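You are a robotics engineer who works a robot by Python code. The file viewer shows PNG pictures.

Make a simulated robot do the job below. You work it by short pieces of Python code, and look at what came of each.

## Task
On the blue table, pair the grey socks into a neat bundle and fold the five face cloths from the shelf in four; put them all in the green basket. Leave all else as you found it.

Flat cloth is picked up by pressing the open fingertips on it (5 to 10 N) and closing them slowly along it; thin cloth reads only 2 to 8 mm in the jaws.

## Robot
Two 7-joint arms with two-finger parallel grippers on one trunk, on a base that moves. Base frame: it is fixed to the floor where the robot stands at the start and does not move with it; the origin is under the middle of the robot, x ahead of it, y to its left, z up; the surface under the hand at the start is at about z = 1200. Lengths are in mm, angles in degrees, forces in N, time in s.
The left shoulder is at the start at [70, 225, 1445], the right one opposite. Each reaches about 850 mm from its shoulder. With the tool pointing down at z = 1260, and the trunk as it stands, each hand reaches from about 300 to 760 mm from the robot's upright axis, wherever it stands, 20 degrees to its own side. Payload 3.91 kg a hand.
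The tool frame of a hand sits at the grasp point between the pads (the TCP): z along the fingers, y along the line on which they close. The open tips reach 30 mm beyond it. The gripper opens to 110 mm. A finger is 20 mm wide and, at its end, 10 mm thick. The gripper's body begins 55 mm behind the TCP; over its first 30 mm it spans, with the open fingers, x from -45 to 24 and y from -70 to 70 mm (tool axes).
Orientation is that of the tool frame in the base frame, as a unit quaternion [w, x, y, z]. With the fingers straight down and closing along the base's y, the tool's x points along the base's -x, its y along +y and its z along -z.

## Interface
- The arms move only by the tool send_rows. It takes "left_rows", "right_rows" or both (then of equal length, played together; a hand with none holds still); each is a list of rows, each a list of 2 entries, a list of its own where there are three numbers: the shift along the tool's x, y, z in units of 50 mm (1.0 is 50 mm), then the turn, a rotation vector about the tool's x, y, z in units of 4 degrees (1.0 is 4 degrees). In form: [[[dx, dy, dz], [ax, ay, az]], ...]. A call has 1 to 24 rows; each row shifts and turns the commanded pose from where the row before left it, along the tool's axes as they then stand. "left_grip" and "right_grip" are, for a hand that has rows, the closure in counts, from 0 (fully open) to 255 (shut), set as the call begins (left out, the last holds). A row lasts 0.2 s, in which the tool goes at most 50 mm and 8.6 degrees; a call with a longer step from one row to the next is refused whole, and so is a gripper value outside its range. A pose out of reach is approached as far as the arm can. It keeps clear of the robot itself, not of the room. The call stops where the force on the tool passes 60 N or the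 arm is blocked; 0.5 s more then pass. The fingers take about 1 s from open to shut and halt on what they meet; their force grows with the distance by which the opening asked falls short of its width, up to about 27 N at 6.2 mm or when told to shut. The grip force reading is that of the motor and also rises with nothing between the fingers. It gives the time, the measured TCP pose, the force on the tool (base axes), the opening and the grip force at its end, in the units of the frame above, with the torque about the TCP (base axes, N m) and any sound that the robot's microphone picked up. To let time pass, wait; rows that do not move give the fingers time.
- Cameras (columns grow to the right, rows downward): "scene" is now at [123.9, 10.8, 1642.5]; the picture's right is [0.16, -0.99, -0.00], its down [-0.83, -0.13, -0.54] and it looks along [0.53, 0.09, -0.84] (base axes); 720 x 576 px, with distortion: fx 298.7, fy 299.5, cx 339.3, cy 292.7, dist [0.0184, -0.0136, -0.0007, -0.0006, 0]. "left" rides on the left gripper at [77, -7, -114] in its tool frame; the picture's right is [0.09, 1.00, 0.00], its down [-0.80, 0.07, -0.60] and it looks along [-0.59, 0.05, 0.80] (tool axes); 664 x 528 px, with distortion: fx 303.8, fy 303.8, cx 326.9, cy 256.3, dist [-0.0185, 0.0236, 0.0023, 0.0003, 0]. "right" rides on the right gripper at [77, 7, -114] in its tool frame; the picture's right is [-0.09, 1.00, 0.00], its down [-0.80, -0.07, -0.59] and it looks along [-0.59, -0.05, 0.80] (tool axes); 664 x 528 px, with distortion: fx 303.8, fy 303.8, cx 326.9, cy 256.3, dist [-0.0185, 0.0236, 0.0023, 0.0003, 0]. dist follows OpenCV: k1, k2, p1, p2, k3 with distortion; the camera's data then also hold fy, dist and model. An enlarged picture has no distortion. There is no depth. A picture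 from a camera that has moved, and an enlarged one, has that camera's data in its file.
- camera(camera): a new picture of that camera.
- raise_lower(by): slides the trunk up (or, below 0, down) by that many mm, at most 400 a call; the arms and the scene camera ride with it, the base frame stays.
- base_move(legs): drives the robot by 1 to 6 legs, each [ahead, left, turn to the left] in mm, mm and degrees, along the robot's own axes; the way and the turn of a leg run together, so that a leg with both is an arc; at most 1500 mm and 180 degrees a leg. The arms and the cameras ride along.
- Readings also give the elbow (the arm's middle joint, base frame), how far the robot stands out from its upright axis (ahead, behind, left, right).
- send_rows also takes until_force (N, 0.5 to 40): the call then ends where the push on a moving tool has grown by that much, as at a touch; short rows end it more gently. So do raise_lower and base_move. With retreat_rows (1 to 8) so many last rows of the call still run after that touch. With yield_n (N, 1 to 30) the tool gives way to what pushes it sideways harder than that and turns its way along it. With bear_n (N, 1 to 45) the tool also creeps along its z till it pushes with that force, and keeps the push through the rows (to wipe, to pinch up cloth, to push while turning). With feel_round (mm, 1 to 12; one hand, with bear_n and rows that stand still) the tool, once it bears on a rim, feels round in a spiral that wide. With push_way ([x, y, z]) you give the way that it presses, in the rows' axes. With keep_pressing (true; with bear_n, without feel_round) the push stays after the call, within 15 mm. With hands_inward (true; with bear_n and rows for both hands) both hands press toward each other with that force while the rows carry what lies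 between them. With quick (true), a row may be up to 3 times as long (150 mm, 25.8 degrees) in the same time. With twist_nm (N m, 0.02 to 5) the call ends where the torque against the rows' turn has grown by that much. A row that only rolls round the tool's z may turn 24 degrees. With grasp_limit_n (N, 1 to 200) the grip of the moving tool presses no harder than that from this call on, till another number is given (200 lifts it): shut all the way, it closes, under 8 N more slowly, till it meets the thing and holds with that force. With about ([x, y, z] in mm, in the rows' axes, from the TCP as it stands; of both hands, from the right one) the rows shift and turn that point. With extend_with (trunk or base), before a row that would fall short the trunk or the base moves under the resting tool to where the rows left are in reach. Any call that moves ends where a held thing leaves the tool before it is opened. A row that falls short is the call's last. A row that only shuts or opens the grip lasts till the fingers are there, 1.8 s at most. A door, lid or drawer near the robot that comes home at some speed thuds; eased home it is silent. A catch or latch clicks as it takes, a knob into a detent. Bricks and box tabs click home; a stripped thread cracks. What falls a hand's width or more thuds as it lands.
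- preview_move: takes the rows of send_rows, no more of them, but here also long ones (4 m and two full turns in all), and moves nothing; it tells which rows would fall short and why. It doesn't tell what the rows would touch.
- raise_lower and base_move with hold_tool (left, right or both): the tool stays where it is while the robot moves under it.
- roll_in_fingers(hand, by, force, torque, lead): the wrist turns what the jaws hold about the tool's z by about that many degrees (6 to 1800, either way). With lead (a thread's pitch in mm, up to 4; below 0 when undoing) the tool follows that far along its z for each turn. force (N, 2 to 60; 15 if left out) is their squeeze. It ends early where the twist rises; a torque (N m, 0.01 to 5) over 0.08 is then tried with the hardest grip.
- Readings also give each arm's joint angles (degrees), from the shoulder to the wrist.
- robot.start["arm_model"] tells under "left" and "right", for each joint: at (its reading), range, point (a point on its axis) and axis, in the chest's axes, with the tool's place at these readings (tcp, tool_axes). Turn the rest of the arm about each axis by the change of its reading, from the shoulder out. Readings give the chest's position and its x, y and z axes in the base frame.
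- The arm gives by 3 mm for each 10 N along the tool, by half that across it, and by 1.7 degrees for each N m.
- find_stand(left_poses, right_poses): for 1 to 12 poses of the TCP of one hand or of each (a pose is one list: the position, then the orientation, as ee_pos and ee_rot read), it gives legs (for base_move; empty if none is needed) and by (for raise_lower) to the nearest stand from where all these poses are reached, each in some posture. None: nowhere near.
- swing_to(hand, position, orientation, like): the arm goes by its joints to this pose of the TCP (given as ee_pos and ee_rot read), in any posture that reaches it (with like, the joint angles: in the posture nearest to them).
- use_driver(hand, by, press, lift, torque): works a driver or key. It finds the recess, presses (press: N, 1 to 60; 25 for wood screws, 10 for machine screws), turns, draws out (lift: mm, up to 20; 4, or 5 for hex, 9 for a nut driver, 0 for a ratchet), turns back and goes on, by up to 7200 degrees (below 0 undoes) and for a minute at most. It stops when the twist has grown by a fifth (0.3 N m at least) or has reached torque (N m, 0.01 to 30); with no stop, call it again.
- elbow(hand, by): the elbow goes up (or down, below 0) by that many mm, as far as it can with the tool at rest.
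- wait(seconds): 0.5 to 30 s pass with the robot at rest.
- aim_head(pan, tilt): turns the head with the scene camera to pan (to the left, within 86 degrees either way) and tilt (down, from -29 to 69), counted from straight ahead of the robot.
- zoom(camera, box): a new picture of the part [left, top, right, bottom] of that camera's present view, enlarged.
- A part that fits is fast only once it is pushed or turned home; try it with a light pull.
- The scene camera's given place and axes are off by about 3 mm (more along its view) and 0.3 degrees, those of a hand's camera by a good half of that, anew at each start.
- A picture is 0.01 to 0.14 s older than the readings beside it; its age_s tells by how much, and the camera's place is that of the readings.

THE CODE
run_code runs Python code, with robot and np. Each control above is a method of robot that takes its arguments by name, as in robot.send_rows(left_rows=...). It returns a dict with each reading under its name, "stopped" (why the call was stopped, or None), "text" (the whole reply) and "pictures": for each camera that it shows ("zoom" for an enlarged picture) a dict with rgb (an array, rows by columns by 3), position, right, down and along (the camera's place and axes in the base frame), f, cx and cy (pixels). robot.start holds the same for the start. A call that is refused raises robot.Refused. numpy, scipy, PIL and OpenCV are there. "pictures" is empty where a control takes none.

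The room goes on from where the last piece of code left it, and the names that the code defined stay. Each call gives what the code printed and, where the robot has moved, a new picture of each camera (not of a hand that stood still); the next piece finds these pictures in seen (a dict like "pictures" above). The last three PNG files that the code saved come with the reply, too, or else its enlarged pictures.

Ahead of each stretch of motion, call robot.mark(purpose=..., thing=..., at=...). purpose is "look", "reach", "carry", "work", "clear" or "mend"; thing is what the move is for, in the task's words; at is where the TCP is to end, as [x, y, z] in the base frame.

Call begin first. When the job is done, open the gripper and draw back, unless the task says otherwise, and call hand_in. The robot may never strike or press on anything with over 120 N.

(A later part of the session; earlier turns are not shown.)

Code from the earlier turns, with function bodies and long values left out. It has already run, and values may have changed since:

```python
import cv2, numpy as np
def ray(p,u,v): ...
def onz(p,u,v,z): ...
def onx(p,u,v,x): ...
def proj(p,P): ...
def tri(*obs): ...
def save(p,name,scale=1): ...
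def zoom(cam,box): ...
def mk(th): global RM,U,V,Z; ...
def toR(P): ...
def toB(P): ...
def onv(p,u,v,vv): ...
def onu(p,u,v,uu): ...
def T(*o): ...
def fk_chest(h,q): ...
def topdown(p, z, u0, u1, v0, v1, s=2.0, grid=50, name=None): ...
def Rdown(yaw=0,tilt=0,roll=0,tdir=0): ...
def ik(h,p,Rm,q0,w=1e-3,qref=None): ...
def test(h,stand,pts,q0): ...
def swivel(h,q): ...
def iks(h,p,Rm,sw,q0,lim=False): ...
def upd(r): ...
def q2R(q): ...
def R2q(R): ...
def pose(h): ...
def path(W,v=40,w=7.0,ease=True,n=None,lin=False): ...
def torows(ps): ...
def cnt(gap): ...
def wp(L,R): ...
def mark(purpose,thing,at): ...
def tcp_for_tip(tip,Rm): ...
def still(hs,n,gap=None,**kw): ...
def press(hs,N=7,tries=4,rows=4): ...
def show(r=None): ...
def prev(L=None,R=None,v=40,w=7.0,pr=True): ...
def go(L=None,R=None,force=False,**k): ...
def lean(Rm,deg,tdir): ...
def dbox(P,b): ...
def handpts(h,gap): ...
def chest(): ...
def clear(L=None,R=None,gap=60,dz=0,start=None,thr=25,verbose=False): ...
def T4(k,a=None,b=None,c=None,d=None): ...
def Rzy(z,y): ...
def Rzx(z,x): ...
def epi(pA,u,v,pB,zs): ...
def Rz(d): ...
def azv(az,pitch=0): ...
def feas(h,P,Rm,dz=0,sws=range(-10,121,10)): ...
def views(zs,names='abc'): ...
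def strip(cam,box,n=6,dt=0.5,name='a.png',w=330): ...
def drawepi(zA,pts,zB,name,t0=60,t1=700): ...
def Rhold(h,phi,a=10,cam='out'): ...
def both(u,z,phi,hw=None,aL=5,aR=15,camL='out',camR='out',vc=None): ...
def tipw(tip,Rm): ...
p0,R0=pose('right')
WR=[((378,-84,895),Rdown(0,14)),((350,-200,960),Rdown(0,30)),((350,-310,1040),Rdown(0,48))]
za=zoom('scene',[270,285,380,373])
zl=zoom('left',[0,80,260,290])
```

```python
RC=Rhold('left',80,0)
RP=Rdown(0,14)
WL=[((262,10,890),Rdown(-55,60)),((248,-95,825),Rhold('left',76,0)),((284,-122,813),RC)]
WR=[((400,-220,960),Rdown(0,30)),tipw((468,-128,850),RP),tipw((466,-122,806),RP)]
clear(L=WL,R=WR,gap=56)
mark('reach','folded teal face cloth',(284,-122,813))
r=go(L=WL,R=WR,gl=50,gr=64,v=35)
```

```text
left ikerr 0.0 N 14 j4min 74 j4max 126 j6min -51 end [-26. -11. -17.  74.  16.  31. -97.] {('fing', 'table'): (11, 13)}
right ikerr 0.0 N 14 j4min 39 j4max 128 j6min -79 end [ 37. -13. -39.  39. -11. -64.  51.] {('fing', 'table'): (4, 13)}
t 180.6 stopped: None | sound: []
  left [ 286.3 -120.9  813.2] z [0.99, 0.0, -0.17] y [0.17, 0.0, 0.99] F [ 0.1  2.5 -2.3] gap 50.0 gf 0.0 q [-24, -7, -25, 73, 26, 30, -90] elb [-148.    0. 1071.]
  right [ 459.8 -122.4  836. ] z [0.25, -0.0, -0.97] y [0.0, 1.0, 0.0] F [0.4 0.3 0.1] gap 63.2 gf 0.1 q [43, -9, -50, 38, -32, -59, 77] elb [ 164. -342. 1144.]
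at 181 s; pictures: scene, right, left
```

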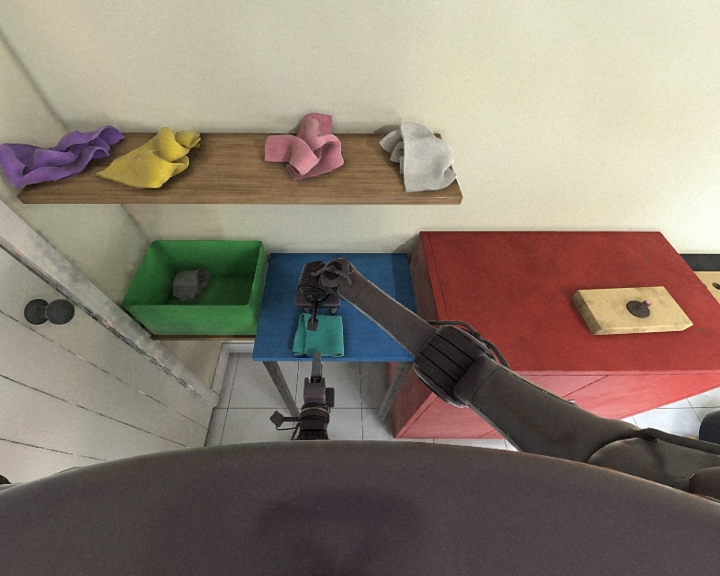

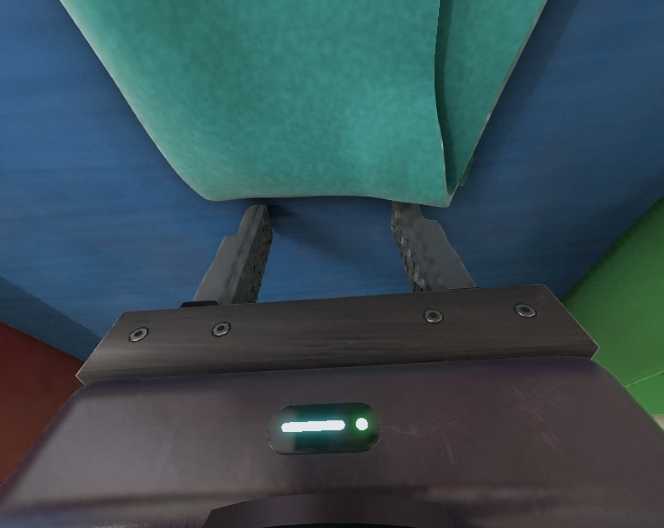

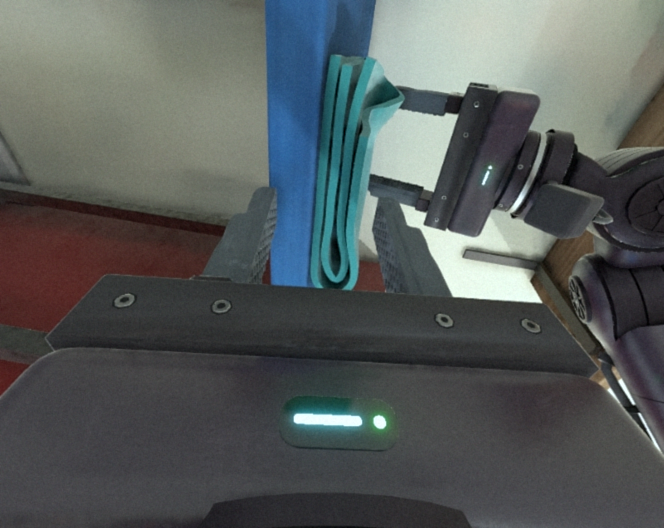

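```python
mark('work','slide the folded teal face cloth to the table edge',(413,-122,833))
r=go(R=[tipw((455,-122,804.5),RP),tipw((421,-122,804.5),RP)],v=12)
zl=zoom('left',[200,0,520,300]); za=zoom('scene',[270,295,380,383])
```

```text
t 182.1 stopped: None | sound: []
  left [ 286.2 -121.   813.1] z [0.99, 0.0, -0.16] y [0.16, -0.0, 0.99] F [-0.   2.5 -2.4] gap 50.0 gf 0.1 q [-24, -7, -25, 73, 26, 30, -90] elb [-148.    0. 1071.]
  right [ 413.8 -122.9  833.6] z [0.24, 0.0, -0.97] y [-0.01, 1.0, 0.0] F [ 1.5  1.4 -0.1] gap 63.2 gf 0.1 q [35, -4, -51, 53, -35, -65, 82] elb [ 136. -370. 1113.]
at 182 s; pictures: scene, right, 288_zoom.png, 289_zoom.png
```

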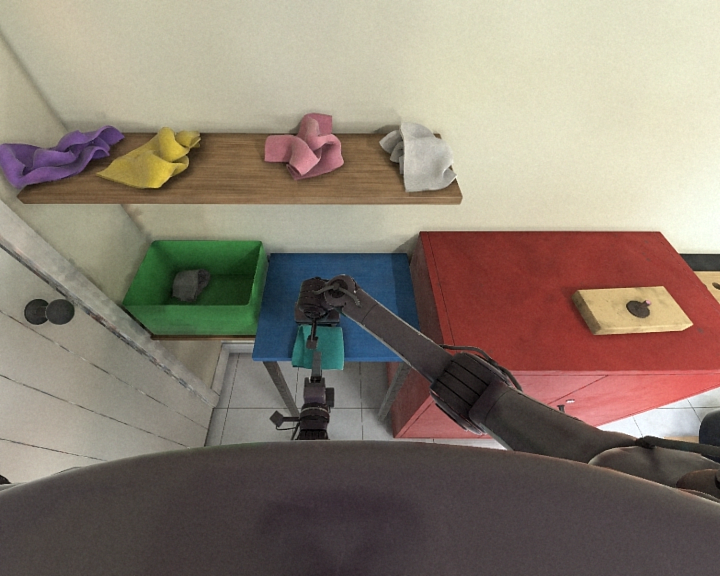

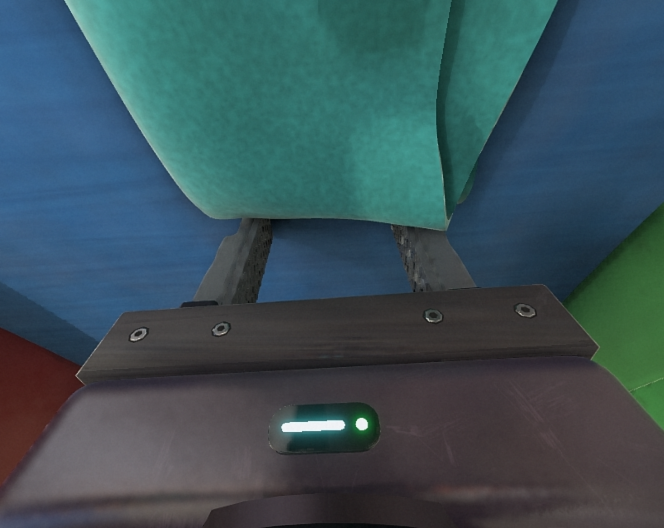

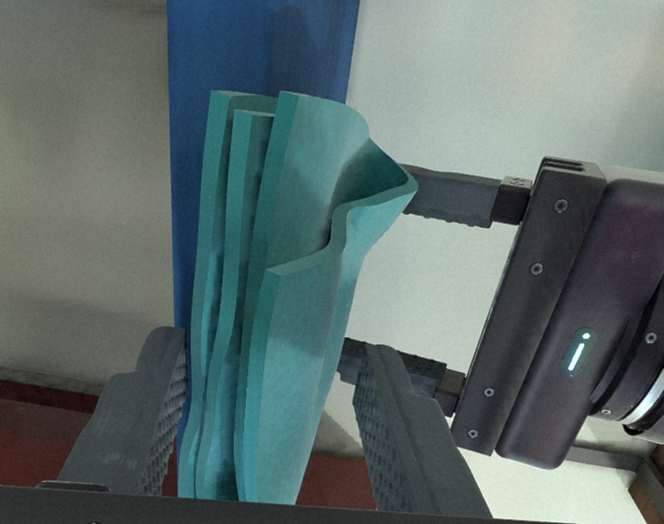

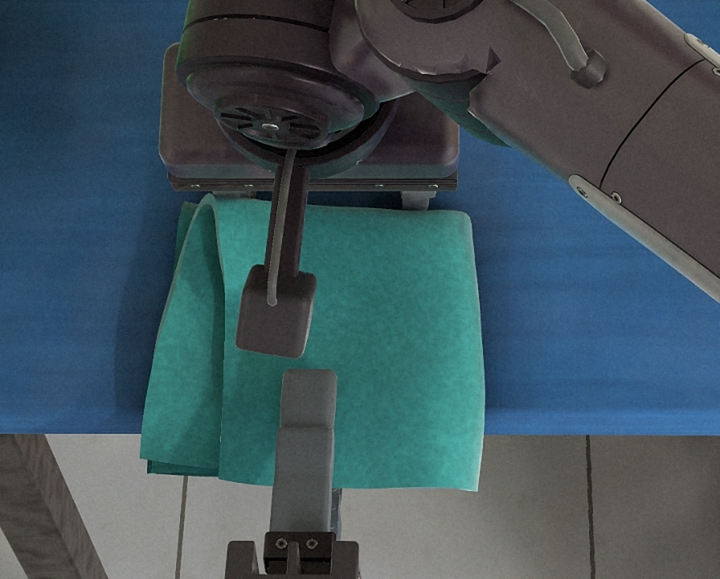

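```python
mark('carry','folded teal face cloth to the green basket',(560,145,750))
r=still(['left'],3,gap=0); show(r)
RL=lambda phi:Rhold('left',phi,0)
WL=[((286,-121,815),None),((288,-112,880),RL(80)),((350,10,985),RL(68)),((490,130,990),RL(50))]
WR=[((425,-135,900),Rdown(0,18)),((400,-225,1000),Rdown(0,36)),((380,-300,1100),Rdown(0,52)),((380,-310,1170),Rdown(0,62))]
clear(L=WL+[((582,147,930),RL(21))],R=WR+[(None,None)],gap=30)
r=go(L=WL,R=WR,v=32)
za=zoom('scene',[130,190,310,334])
```

```text
t 184.3 stopped: None | sound: []
  left [ 286.2 -120.9  812.9] z [0.99, -0.0, -0.17] y [0.17, 0.0, 0.99] F [ 1.6  1.7 -0.9] gap 10.2 gf 24.4 q [-24, -7, -25, 73, 26, 30, -89] elb [-148.    0. 1071.]
  right [ 413.9 -122.4  833.7] z [0.24, 0.0, -0.97] y [-0.01, 1.0, 0.0] F [0.8 0.7 0.5] gap 63.2 gf 0.1 q [35, -4, -51, 53, -35, -65, 82] elb [ 136. -370. 1114.]
left ikerr 0.0 N 24 j4min 48 j4max 120 j6min -68 end [ 40.   8.   9.  48. -12. -67. -90.] {('fing', 'table'): (7, 3), ('wrist', 'shelf'): (6, 22), ('fore', 'shelf'): (23, 23)}
right ikerr 0.0 N 24 j4min 52 j4max 136 j6min -81 end [ 30.  51. -51. 136.  -0. -78.  67.] {('fing', 'table'): (2, 0)}
t 188.7 stopped: None | sound: []
  left [488.9 129.8 991. ] z [0.77, 0.0, -0.64] y [0.64, -0.0, 0.77] F [ 0.2  1.3 -2.2] gap 9.9 gf 26.8 q [3, 14, 8, 98, -23, -49, -68] elb [ -12.  118. 1061.]
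  right [ 378.7 -308.5 1171.4] z [0.88, -0.0, -0.47] y [-0.0, 1.0, -0.0] F [-1.   1.9 -1.9] gap 63.2 gf 0.1 q [31, 47, -41, 136, -42, -79, 100] elb [  78. -617. 1176.]
at 189 s; pictures: scene, right, left, 294_zoom.png
```

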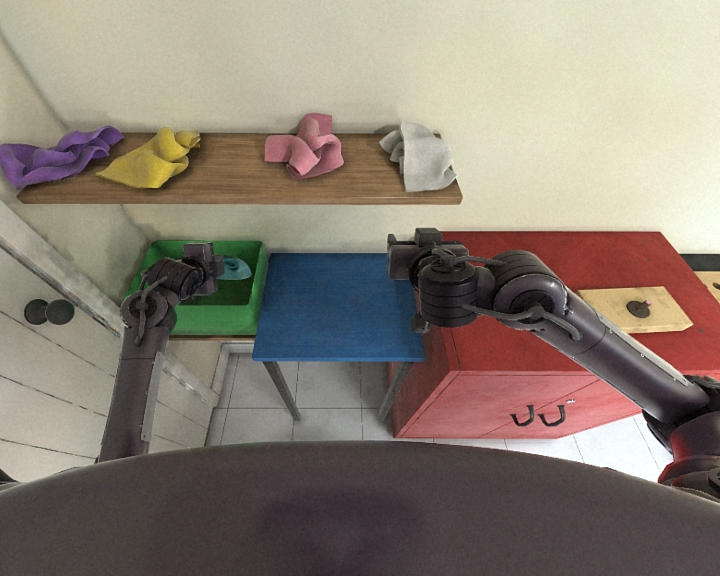

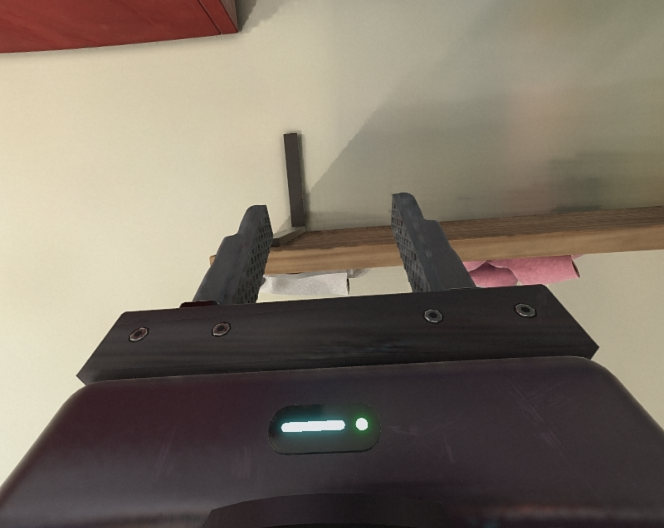

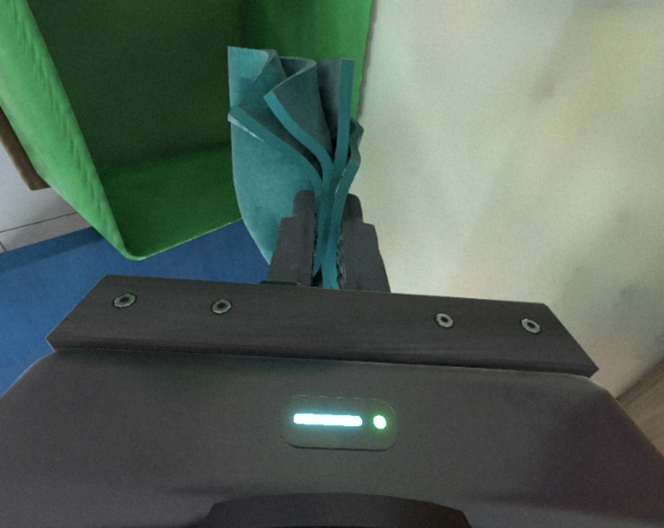

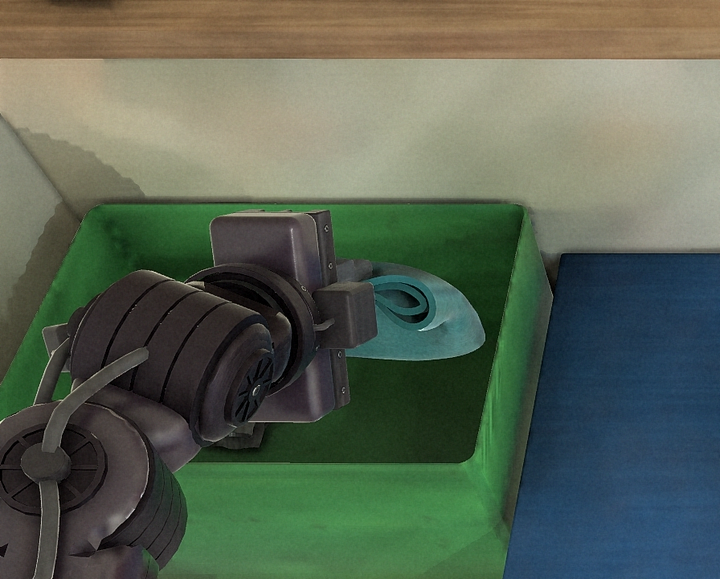

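```python
WL=[((545,153,980),RL(43)),((602,156,955),RL(35))]
clear(L=WL,gap=12)
clear(L=[((590,156,790),RL(27)),((562,156,752),RL(14))],gap=12,dz=-130,start={'left':((602,156,825),RL(35))})
r=go(L=WL,v=28,quiet=True)
r=upd(robot.raise_lower(by=-130)); show(r)
za=zoom('scene',[110,150,290,294])
```

```text
left ikerr 0.0 N 6 j4min 55 j4max 98 j6min -55 end [ 35.  12.   6.  55. -21. -55. -79.] {('wrist', 'shelf'): (9, 4)}
left ikerr 0.0 N 5 j4min 35 j4max 55 j6min -65 end [ 43.  11.   5.  35. -16. -65. -85.] {('fing', 'bfloor'): (21, 4), ('body', 'bF'): (9, 4)}
t 194.8 stopped: None | sound: []
  left [602.3 156.  824.2] z [0.57, -0.0, -0.82] y [0.82, 0.0, 0.57] F [ 1.   1.5 -1.3] gap 9.9 gf 26.6 q [35, 14, 3, 56, -25, -54, -72] elb [137. 120. 995.]
  right [ 379.1 -308.3 1041.5] z [0.88, -0.0, -0.47] y [-0.0, 1.0, -0.0] F [0.2 0.8 0.8] gap 63.2 gf 0.1 q [31, 48, -42, 136, -41, -79, 100] elb [  78. -617. 1047.]
at 195 s; pictures: scene, right, left, 299_zoom.png
```

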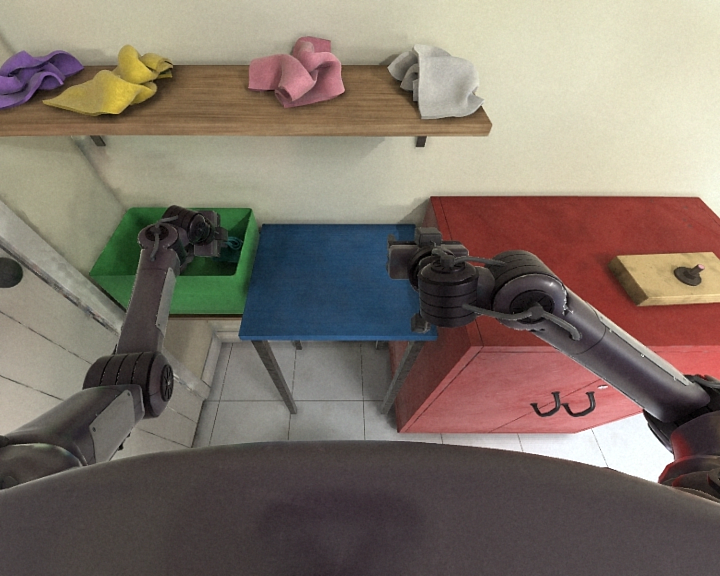

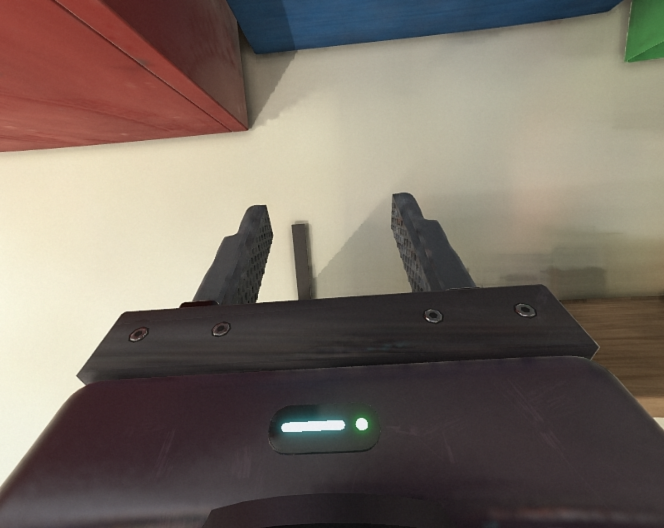

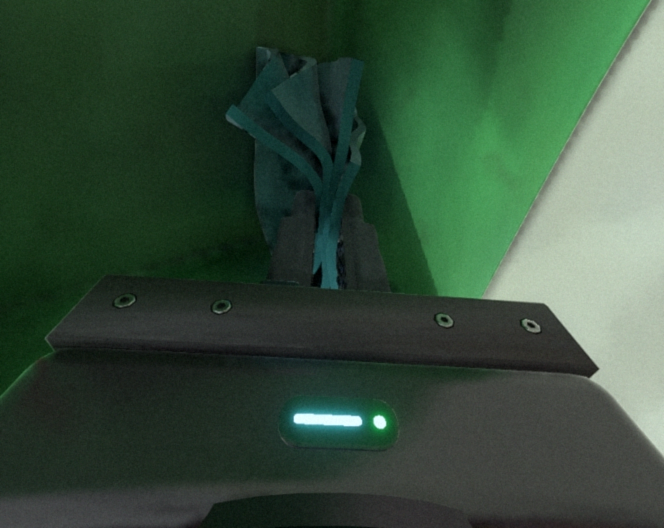

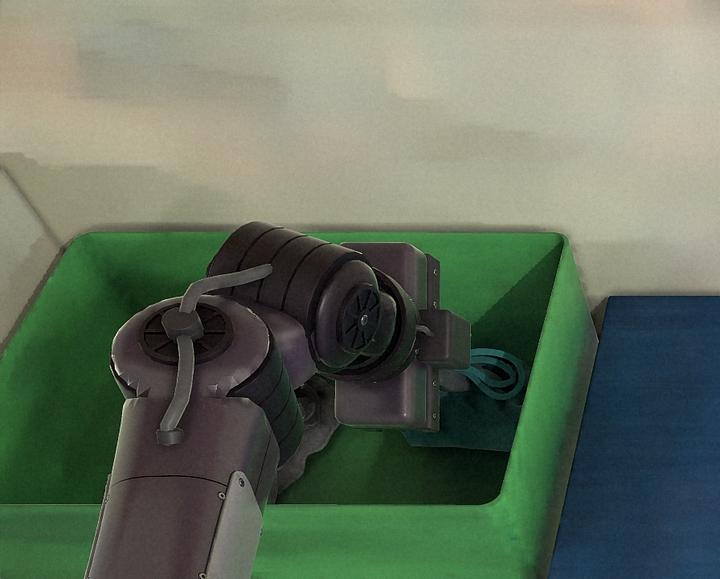

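```python
print(toR(onz(za,410,445,702)),toR(onz(za,508,452,702)))
zS5={}
zS5['purple']=zoom('scene',[0,35,110,123]);zS5['yellow']=zoom('scene',[35,25,185,145]);zS5['pink']=zoom('scene',[235,20,365,124]);zS5['white']=zoom('scene',[375,30,505,134])
WL=[((585,157,803),RL(24)),((560,157,772),RL(12)),((548,157,748),RL(6))]
clear(L=WL,gap=12)
r=go(L=WL,v=15)
za=zoom('scene',[110,150,290,294])
def bright(p,g=0.55):
    a=np.array(p['rgb'],float)/255; return (255*a**g).clip(0,255).astype(np.uint8)
save(bright(za),'a.png'); save(bright(robot.camera(camera='left')['pictures']['left']),'b.png')
```

```text
[633.  221.6 702. ] [626.2 143.1 702. ]
left ikerr 0.0 N 6 j4min 27 j4max 54 j6min -70 end [ 49.  11.   4.  27. -14. -70. -87.] {('fing', 'bfloor'): (18, 5), ('body', 'bF'): (8, 5)}
t 198.6 stopped: None | sound: []
  left [547.3 156.6 747.9] z [0.11, -0.0, -0.99] y [0.99, -0.0, 0.11] F [-0.1  0.4 -0.6] gap 9.9 gf 26.1 q [49, 13, 1, 27, -26, -68, -76] elb [ 186.  113. 1043.]
  right [ 378.9 -308.5 1040.8] z [0.88, -0.0, -0.47] y [-0.0, 1.0, -0.0] F [-0.6  1.6  0.3] gap 63.2 gf 0.1 q [31, 48, -42, 136, -41, -79, 100] elb [  78. -618. 1047.]
at 199 s; pictures: scene, left, a.png, b.png
```

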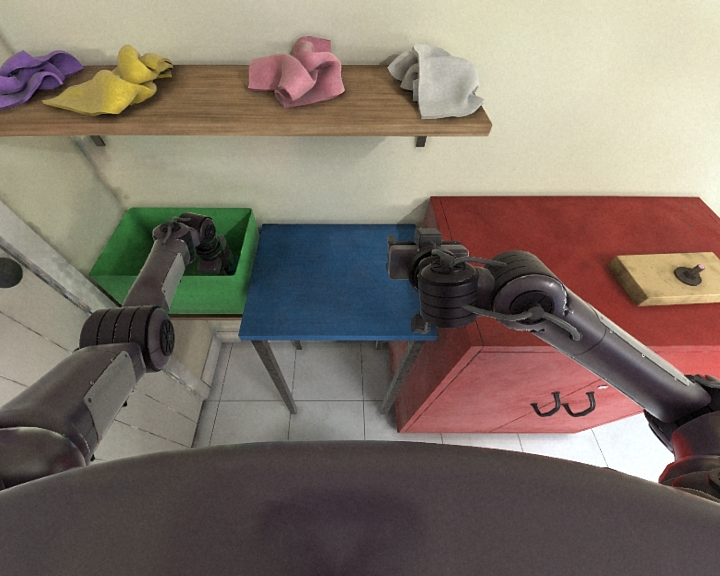

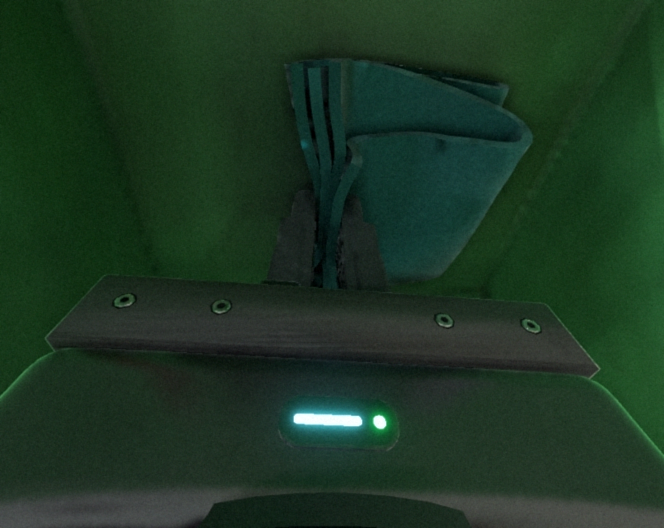

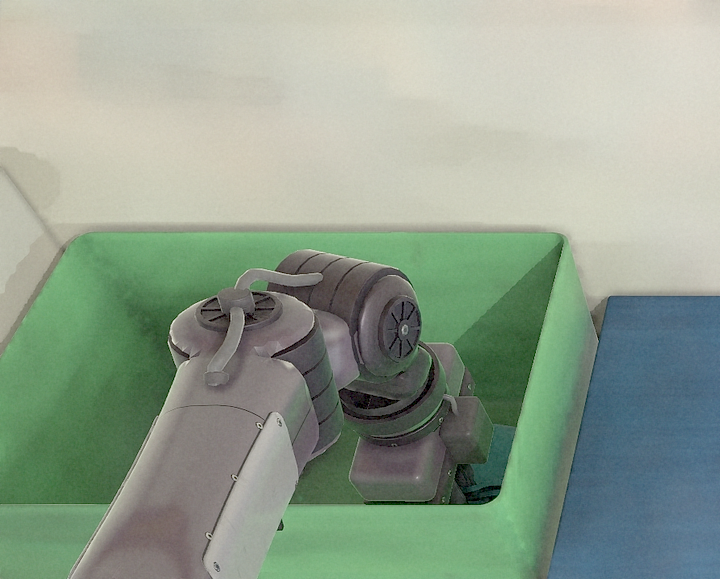

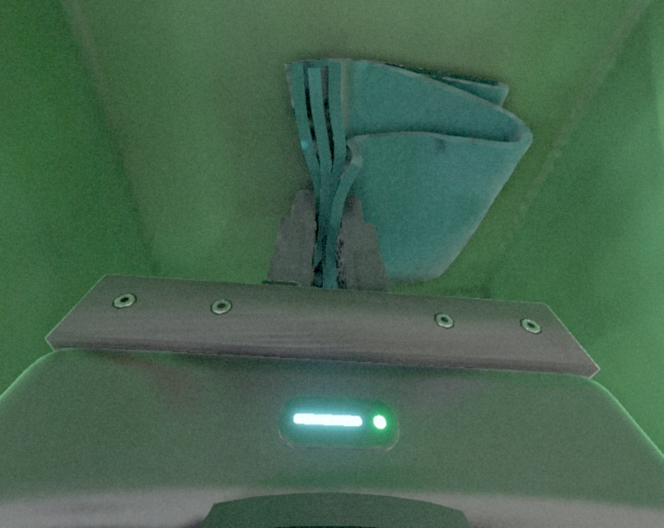

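```python
mark('clear','folded teal face cloth',(560,170,830))
r=go(L=[((546,157,760),RL(5))],gl=56,n=4,ease=False,quiet=True)
r=go(L=[((548,160,800),RL(7)),((560,175,850),RL(12))],v=30)
za=zoom('scene',[130,190,270,302])
save(bright(za),'a.png'); save(bright(robot.camera(camera='left')['pictures']['left']),'b.png')
```

```text
t 201.4 stopped: None | sound: []
  left [559.7 174.1 849.6] z [0.2, 0.0, -0.98] y [0.98, 0.0, 0.2] F [-0.8  0.2 -1.1] gap 55.8 gf 0.1 q [45, 13, 10, 48, -38, -82, -68] elb [ 174.  118. 1029.]
  right [ 379.  -308.4 1040.9] z [0.88, -0.0, -0.47] y [-0.0, 1.0, -0.0] F [-0.2  1.8  0.1] gap 63.2 gf 0.1 q [31, 48, -42, 136, -41, -79, 100] elb [  78. -618. 1048.]
at 201 s; pictures: scene, left, a.png, b.png
```

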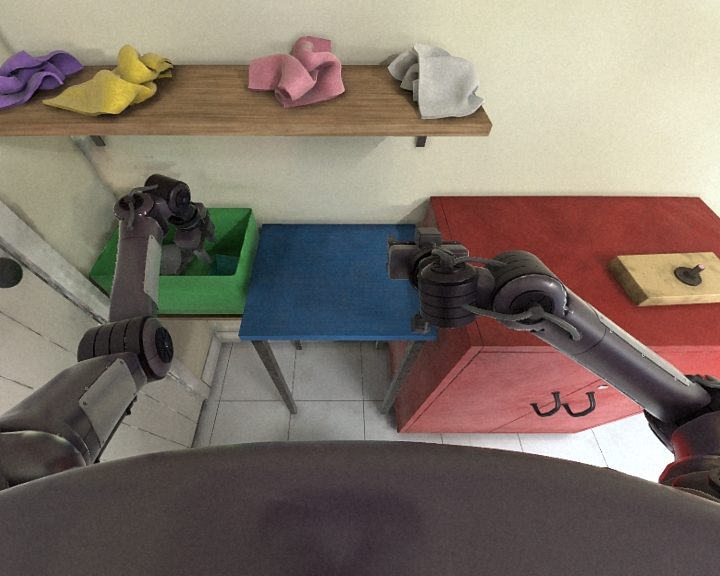

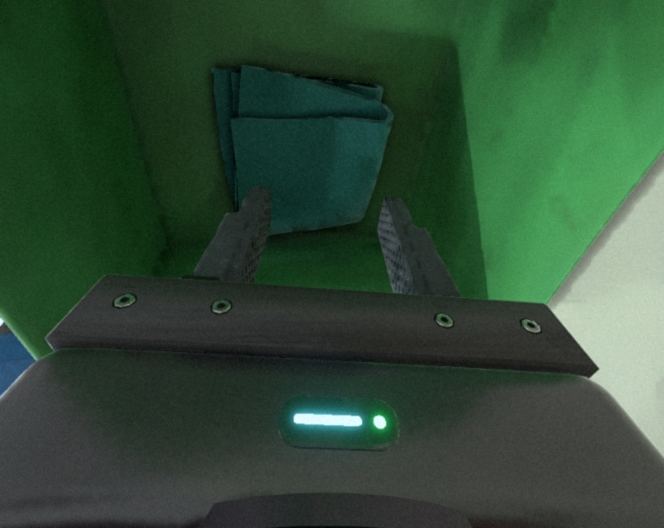

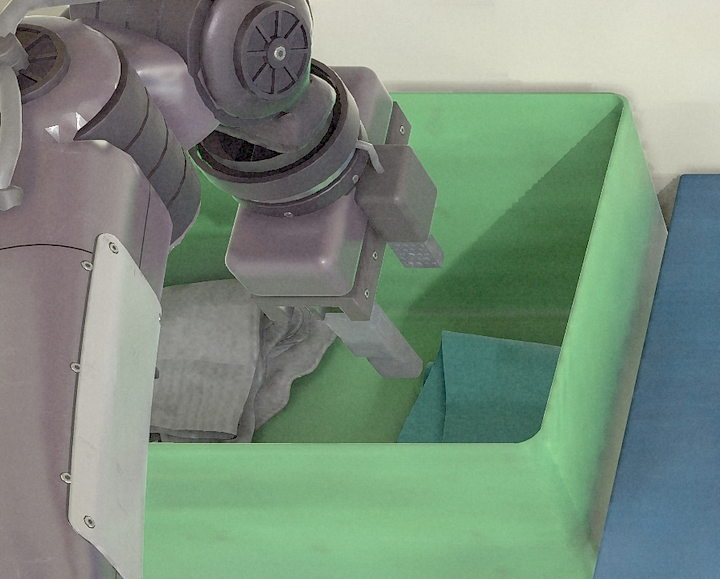

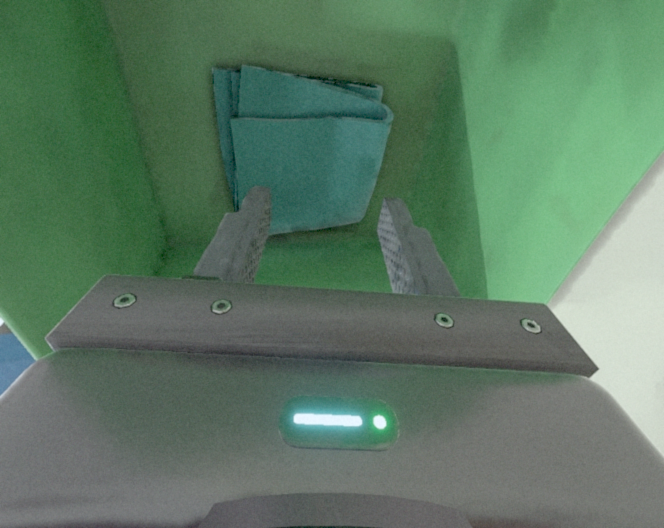

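```python
zl=zoom('left',[150,20,460,270]); zl['rgb']=bright(zl)
topdown(zl,712,450,700,60,280,s=3,name='td.png')
save(zS5['yellow'],'a.png');save(zS5['pink'],'b.png')
```

```text
at 201 s; pictures: td.png, a.png, b.png
```

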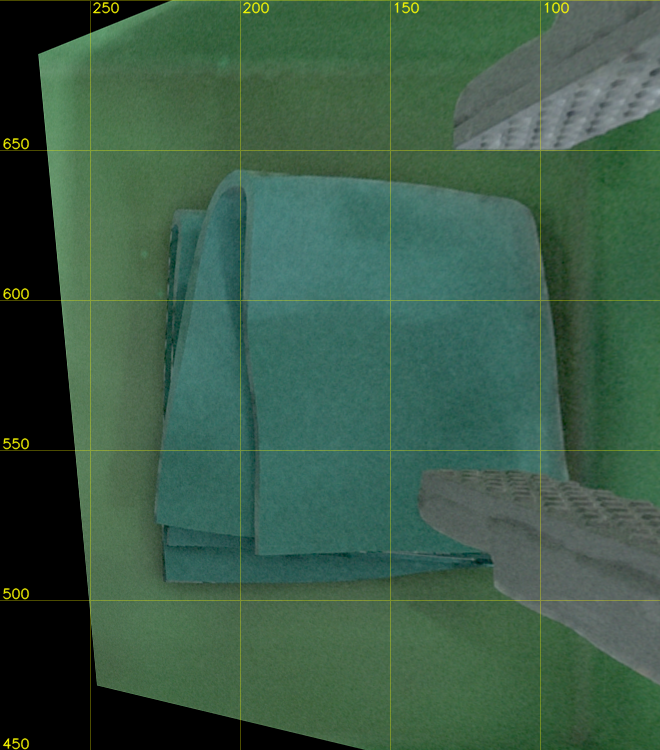

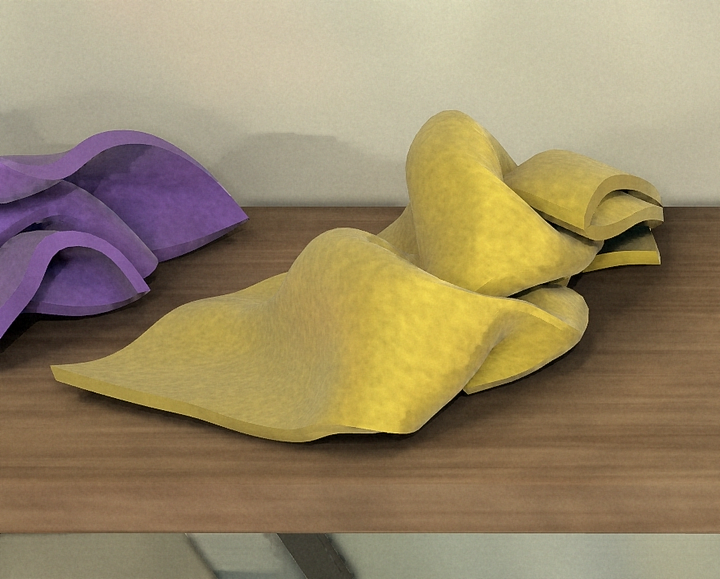

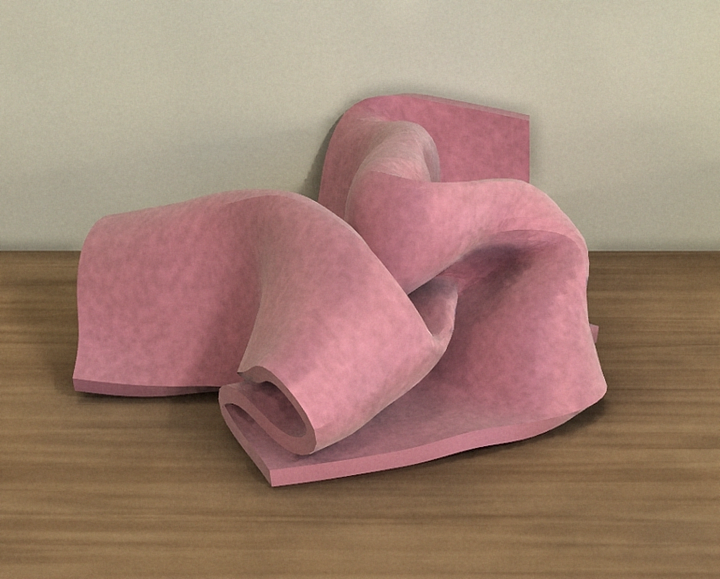

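```python
WL=[((535,172,915),Rdown(-75,27)),((420,130,952),Rdown(-45,46))]
clear(L=WL,gap=56)
mark('reach','white face cloth, front corner',(480,-316,1190))
r=go(L=WL,v=42,quiet=True)
r=upd(robot.raise_lower(by=130))
Rg=Rzx(azv(0,-15),(0,1,0))
WR=[((415,-316,1205),Rg)]
clear(R=WR,gap=80)
r=go(R=WR,gr=80,v=35)
za=zoom('scene',[350,105,480,215]); zr=zoom('right',[180,80,480,320])
```

```text
left ikerr 0.0 N 10 j4min 48 j4max 121 j6min -86 end [  7. -21.  27. 121.  -7. -77. -72.] {}
right ikerr 0.0 N 14 j4min 131 j4max 136 j6min -78 end [ 64.  54. -95. 131.  49. -71. 135.] {}
t 210.6 stopped: None | sound: []
  left [ 419.1  128.9 1082. ] z [0.72, 0.0, -0.69] y [0.49, 0.7, 0.51] F [ 0.1  1.6 -0.5] gap 55.8 gf 0.1 q [7, -9, 30, 119, -53, -74, -22] elb [   7.   10. 1057.]
  right [ 413.8 -314.9 1206.3] z [0.97, 0.0, -0.26] y [0.26, -0.0, 0.97] F [-0.1  1.4  0.1] gap 79.6 gf 0.2 q [75, 55, -105, 132, 49, -73, 141] elb [ 135. -639. 1296.]
at 211 s; pictures: scene, right, left, 323_zoom.png, 324_zoom.png
```

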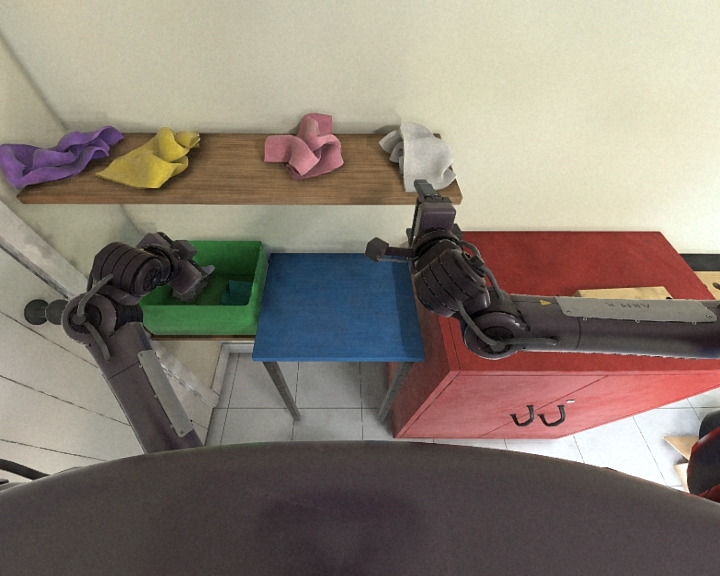

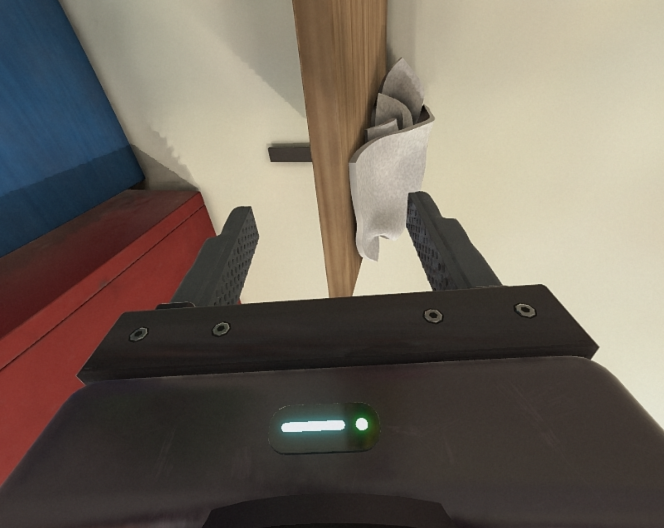

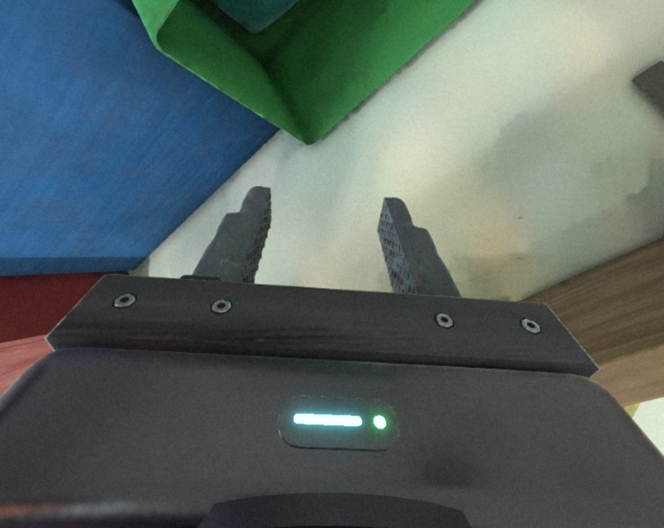

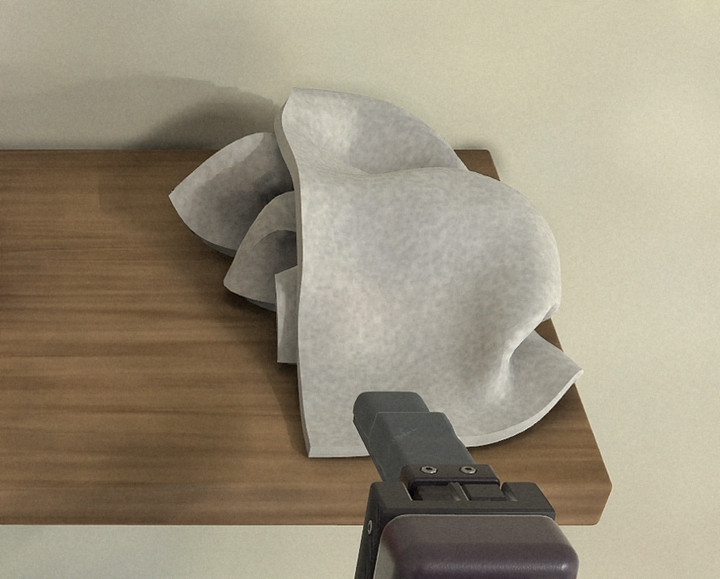

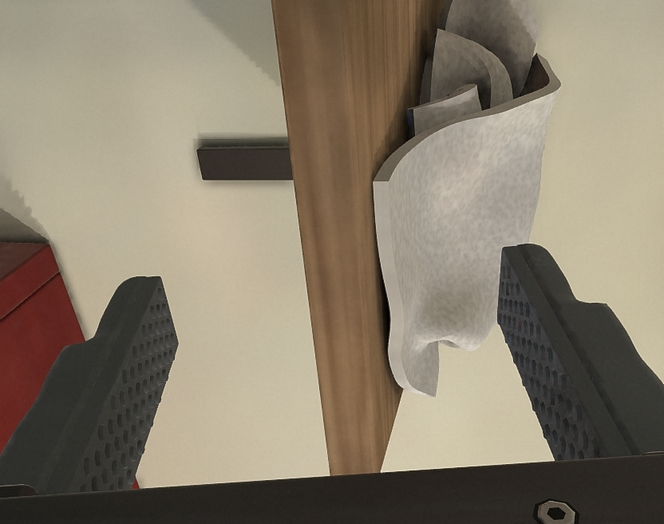

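```python
C,e=T((zr,381,181),(za,309,452));print(C,e)
print('front lower edge',toR(onu(zr,290,180,472)),'scene',toR(onu(za,300,524,472)))
def utip(tip,Rm,gap,sg=1): return np.array(tip,float)-30*Rm[:,2]-sg*gap/2*Rm[:,1]
vg=C[1]-15
WR=[(utip((C[0]+30,vg,1230),Rg,80),Rg),(utip((C[0]+33,vg,1213),Rg,80),Rg)]
clear(R=WR,gap=80)
r=go(R=WR,v=22,quiet=True)
r=go(R=[(utip((C[0]+33,vg,1195),Rg,80),Rg)],n=6,ease=False,until_force=5)
p,R_=pose('right');print('tip',p+30*R_[:,2]+40*R_[:,1])
```

```text
[ 480.  -300.8 1205.5] [1.0, 1.0]
front lower edge [ 472.  -298.7 1181.9] scene [ 472.  -300.1 1181.6]
right ikerr 0.1 N 4 j4min 120 j4max 132 j6min -72 end [ 65.  53. -89. 120.  23. -65. 159.] {('fing', 'shelf'): (13, 3)}
t 213.8 stopped: stopped in row 6 (right hand): the force on the tool changed by as much as was asked; the commanded pose now lies on the row's line, as far along as the tool got | sound: []
  left [ 419.1  129.1 1081.9] z [0.72, 0.0, -0.69] y [0.49, 0.7, 0.51] F [ 0.6  1.8 -0.8] gap 55.8 gf 0.0 q [7, -9, 30, 119, -53, -74, -22] elb [   8.    8. 1056.]
  right [ 474.  -315.6 1172.5] z [0.97, -0.0, -0.25] y [0.25, -0.0, 0.97] F [-0.5  2.5  3.9] gap 79.9 gf 0.8 q [56, 51, -83, 119, 33, -63, 146] elb [ 126. -626. 1238.]
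  >> stopped in row 6 (right hand): the force on the tool changed by as much as was asked; the commanded pose now lies on the row's line, as far along as the tool got
tip [ 513.1 -315.7 1203.6]
at 214 s; pictures: scene, right
```

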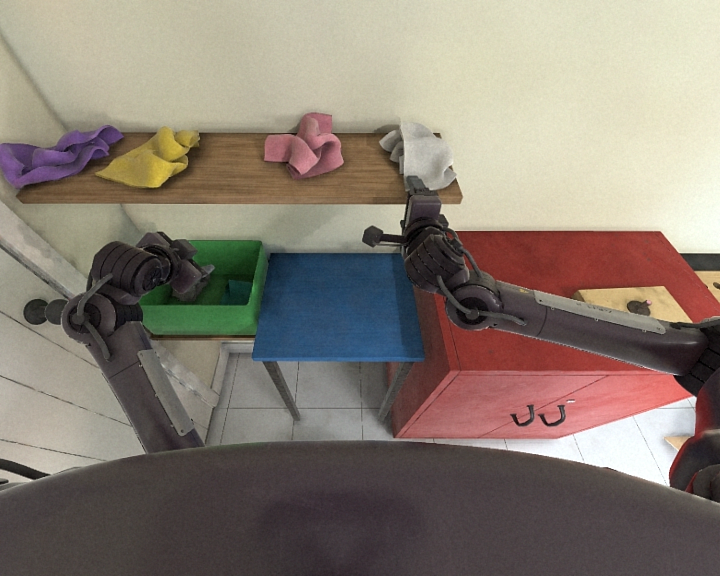

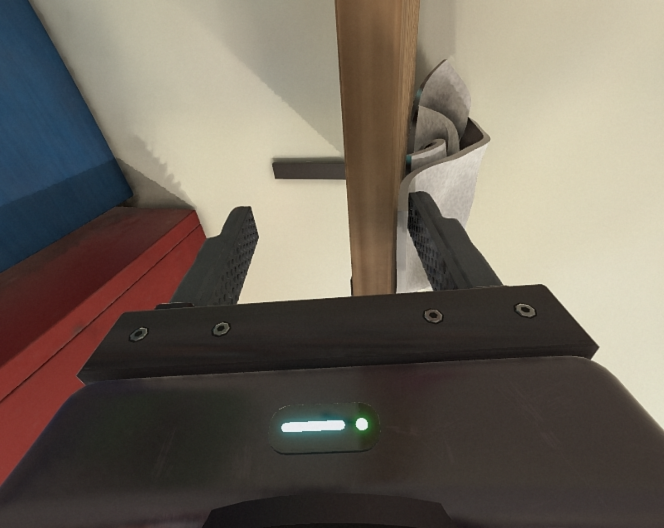

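```python
mark('work','draw the white face cloth corner over the shelf edge',(434,vg,1209))
p,R_=pose('right')
r=go(R=[(p+[-47,0,-0.5],Rg)],v=12,quiet=True)
r=go(R=[(np.array([431,vg,1192]),Rg),(np.array([435,vg,1208]),Rg)],gr=44,v=14)
zr=zoom('right',[200,100,460,310]); za=zoom('scene',[350,115,480,225])
```

```text
t 216.6 stopped: None | sound: []
  left [ 419.1  128.8 1082. ] z [0.72, 0.0, -0.69] y [0.49, 0.7, 0.51] F [ 0.8  1.7 -1. ] gap 55.8 gf 0.0 q [7, -9, 30, 119, -53, -74, -22] elb [   8.    8. 1057.]
  right [ 434.8 -316.1 1208. ] z [0.97, -0.0, -0.26] y [0.26, 0.0, 0.97] F [-1.6  1.4 -1.7] gap 43.5 gf 0.1 q [56, 54, -82, 129, 38, -70, 139] elb [ 116. -638. 1247.]
at 217 s; pictures: scene, right, 335_zoom.png, 336_zoom.png
```

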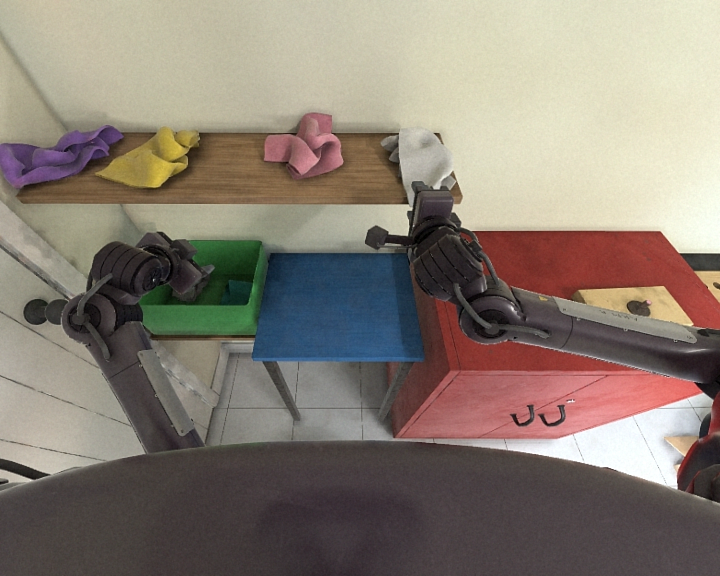

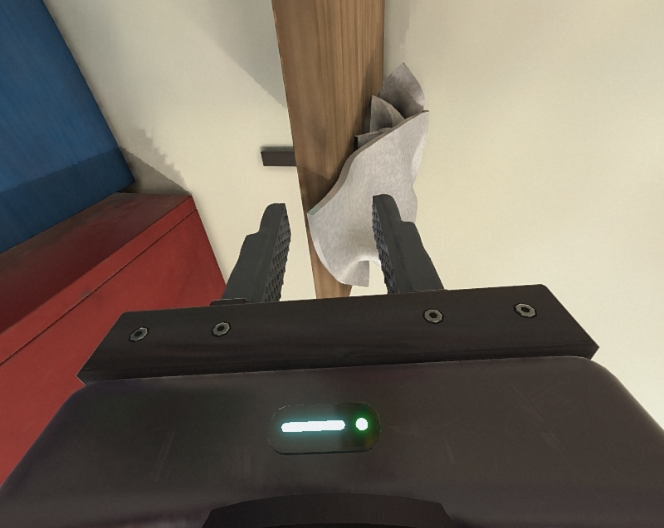

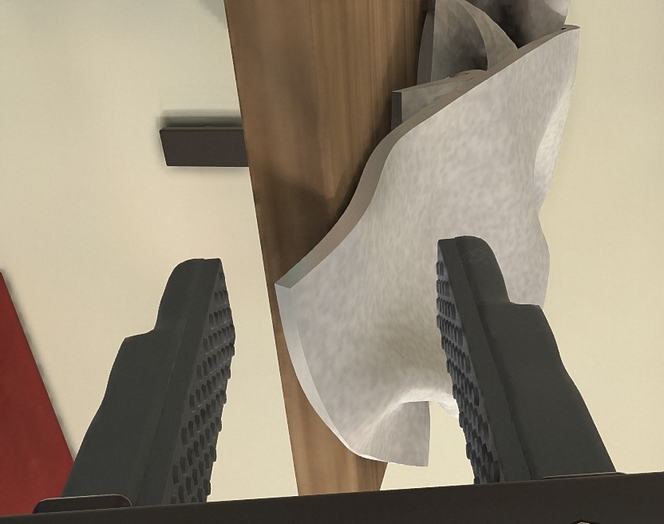

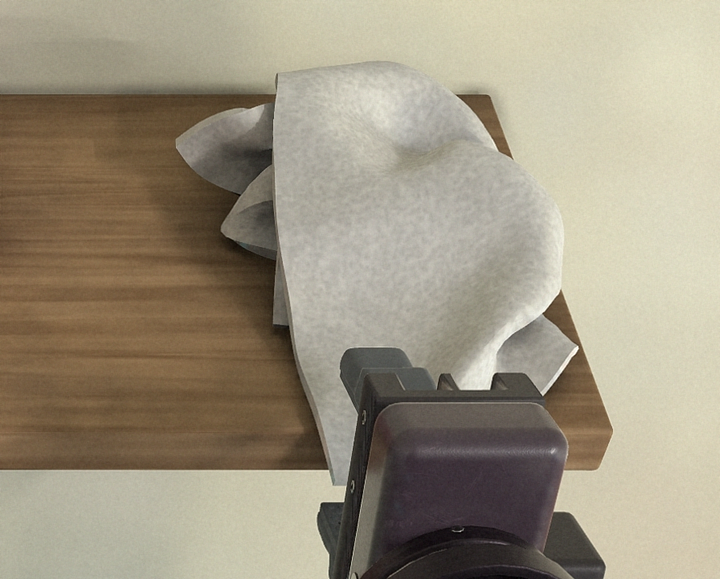

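```python
C,e=T((zr,284,286),(za,333,484));print(C,e)
p,R_=pose('right');print('in tool',R_.T@(C-p))
```

```text
[ 440.9 -304.6 1199.8] [0.7, 0.7]
in tool [11.5 -6.3  8. ]
at 217 s; pictures: none, as the robot has not moved
```

```python
r=go(R=[(p+[3,3,-2],Rg)],gr=0,n=4,ease=False); 
mark('carry','white face cloth to the blue table',(365,-300,1214))
HR=Rz(60)@Rdown(90,68)
WR=[((432,-312,1290),Rdown(-65,80)),((412,-305,1375),Rdown(-15,84)),((385,-300,1320),Rdown(45,82)),((385,-295,1235),Rz(12)@Rdown(85,74)),((365,-300,1214),HR)]
VL=Rzx(azv(-35,-5),(0,0,-1))
WL=[((400,110,1078),Rdown(-38,52)),((360,70,1070),Rz(-8)@Rdown(-26,62)),((315,10,1062),Rz(-18)@Rdown(-15,72)),((275,-60,1055),Rz(-28)@Rdown(-5,80)),((250,-130,1050),VL)]
clear(L=WL,R=WR,gap=40); print(prev(L=WL,R=WR))
```

```text
t 217.9 stopped: None | sound: []
  left [ 418.5  128.8 1082.2] z [0.72, 0.0, -0.69] y [0.49, 0.7, 0.51] F [ 0.6  1.8 -1.2] gap 55.8 gf 0.1 q [7, -9, 30, 119, -53, -74, -22] elb [   8.    9. 1056.]
  right [ 438.3 -313.6 1209.3] z [0.97, 0.0, -0.25] y [0.25, -0.01, 0.97] F [-3.7  0.5  7.4] gap 3.1 gf 27.1 q [57, 54, -83, 128, 39, -69, 139] elb [ 121. -635. 1246.]
left ikerr 0.0 N 34 j4min 118 j4max 134 j6min -75 end [-43.  16. -14. 129. -14.   1.   0.] {}
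right ikerr 0.1 N 34 j4min 127 j4max 141 j6min -83 end [ 82.  80. -89. 127. -19.  10. -10.] {('fing', 'shelf'): (10, 0)}
True
at 218 s; pictures: scene, right
```

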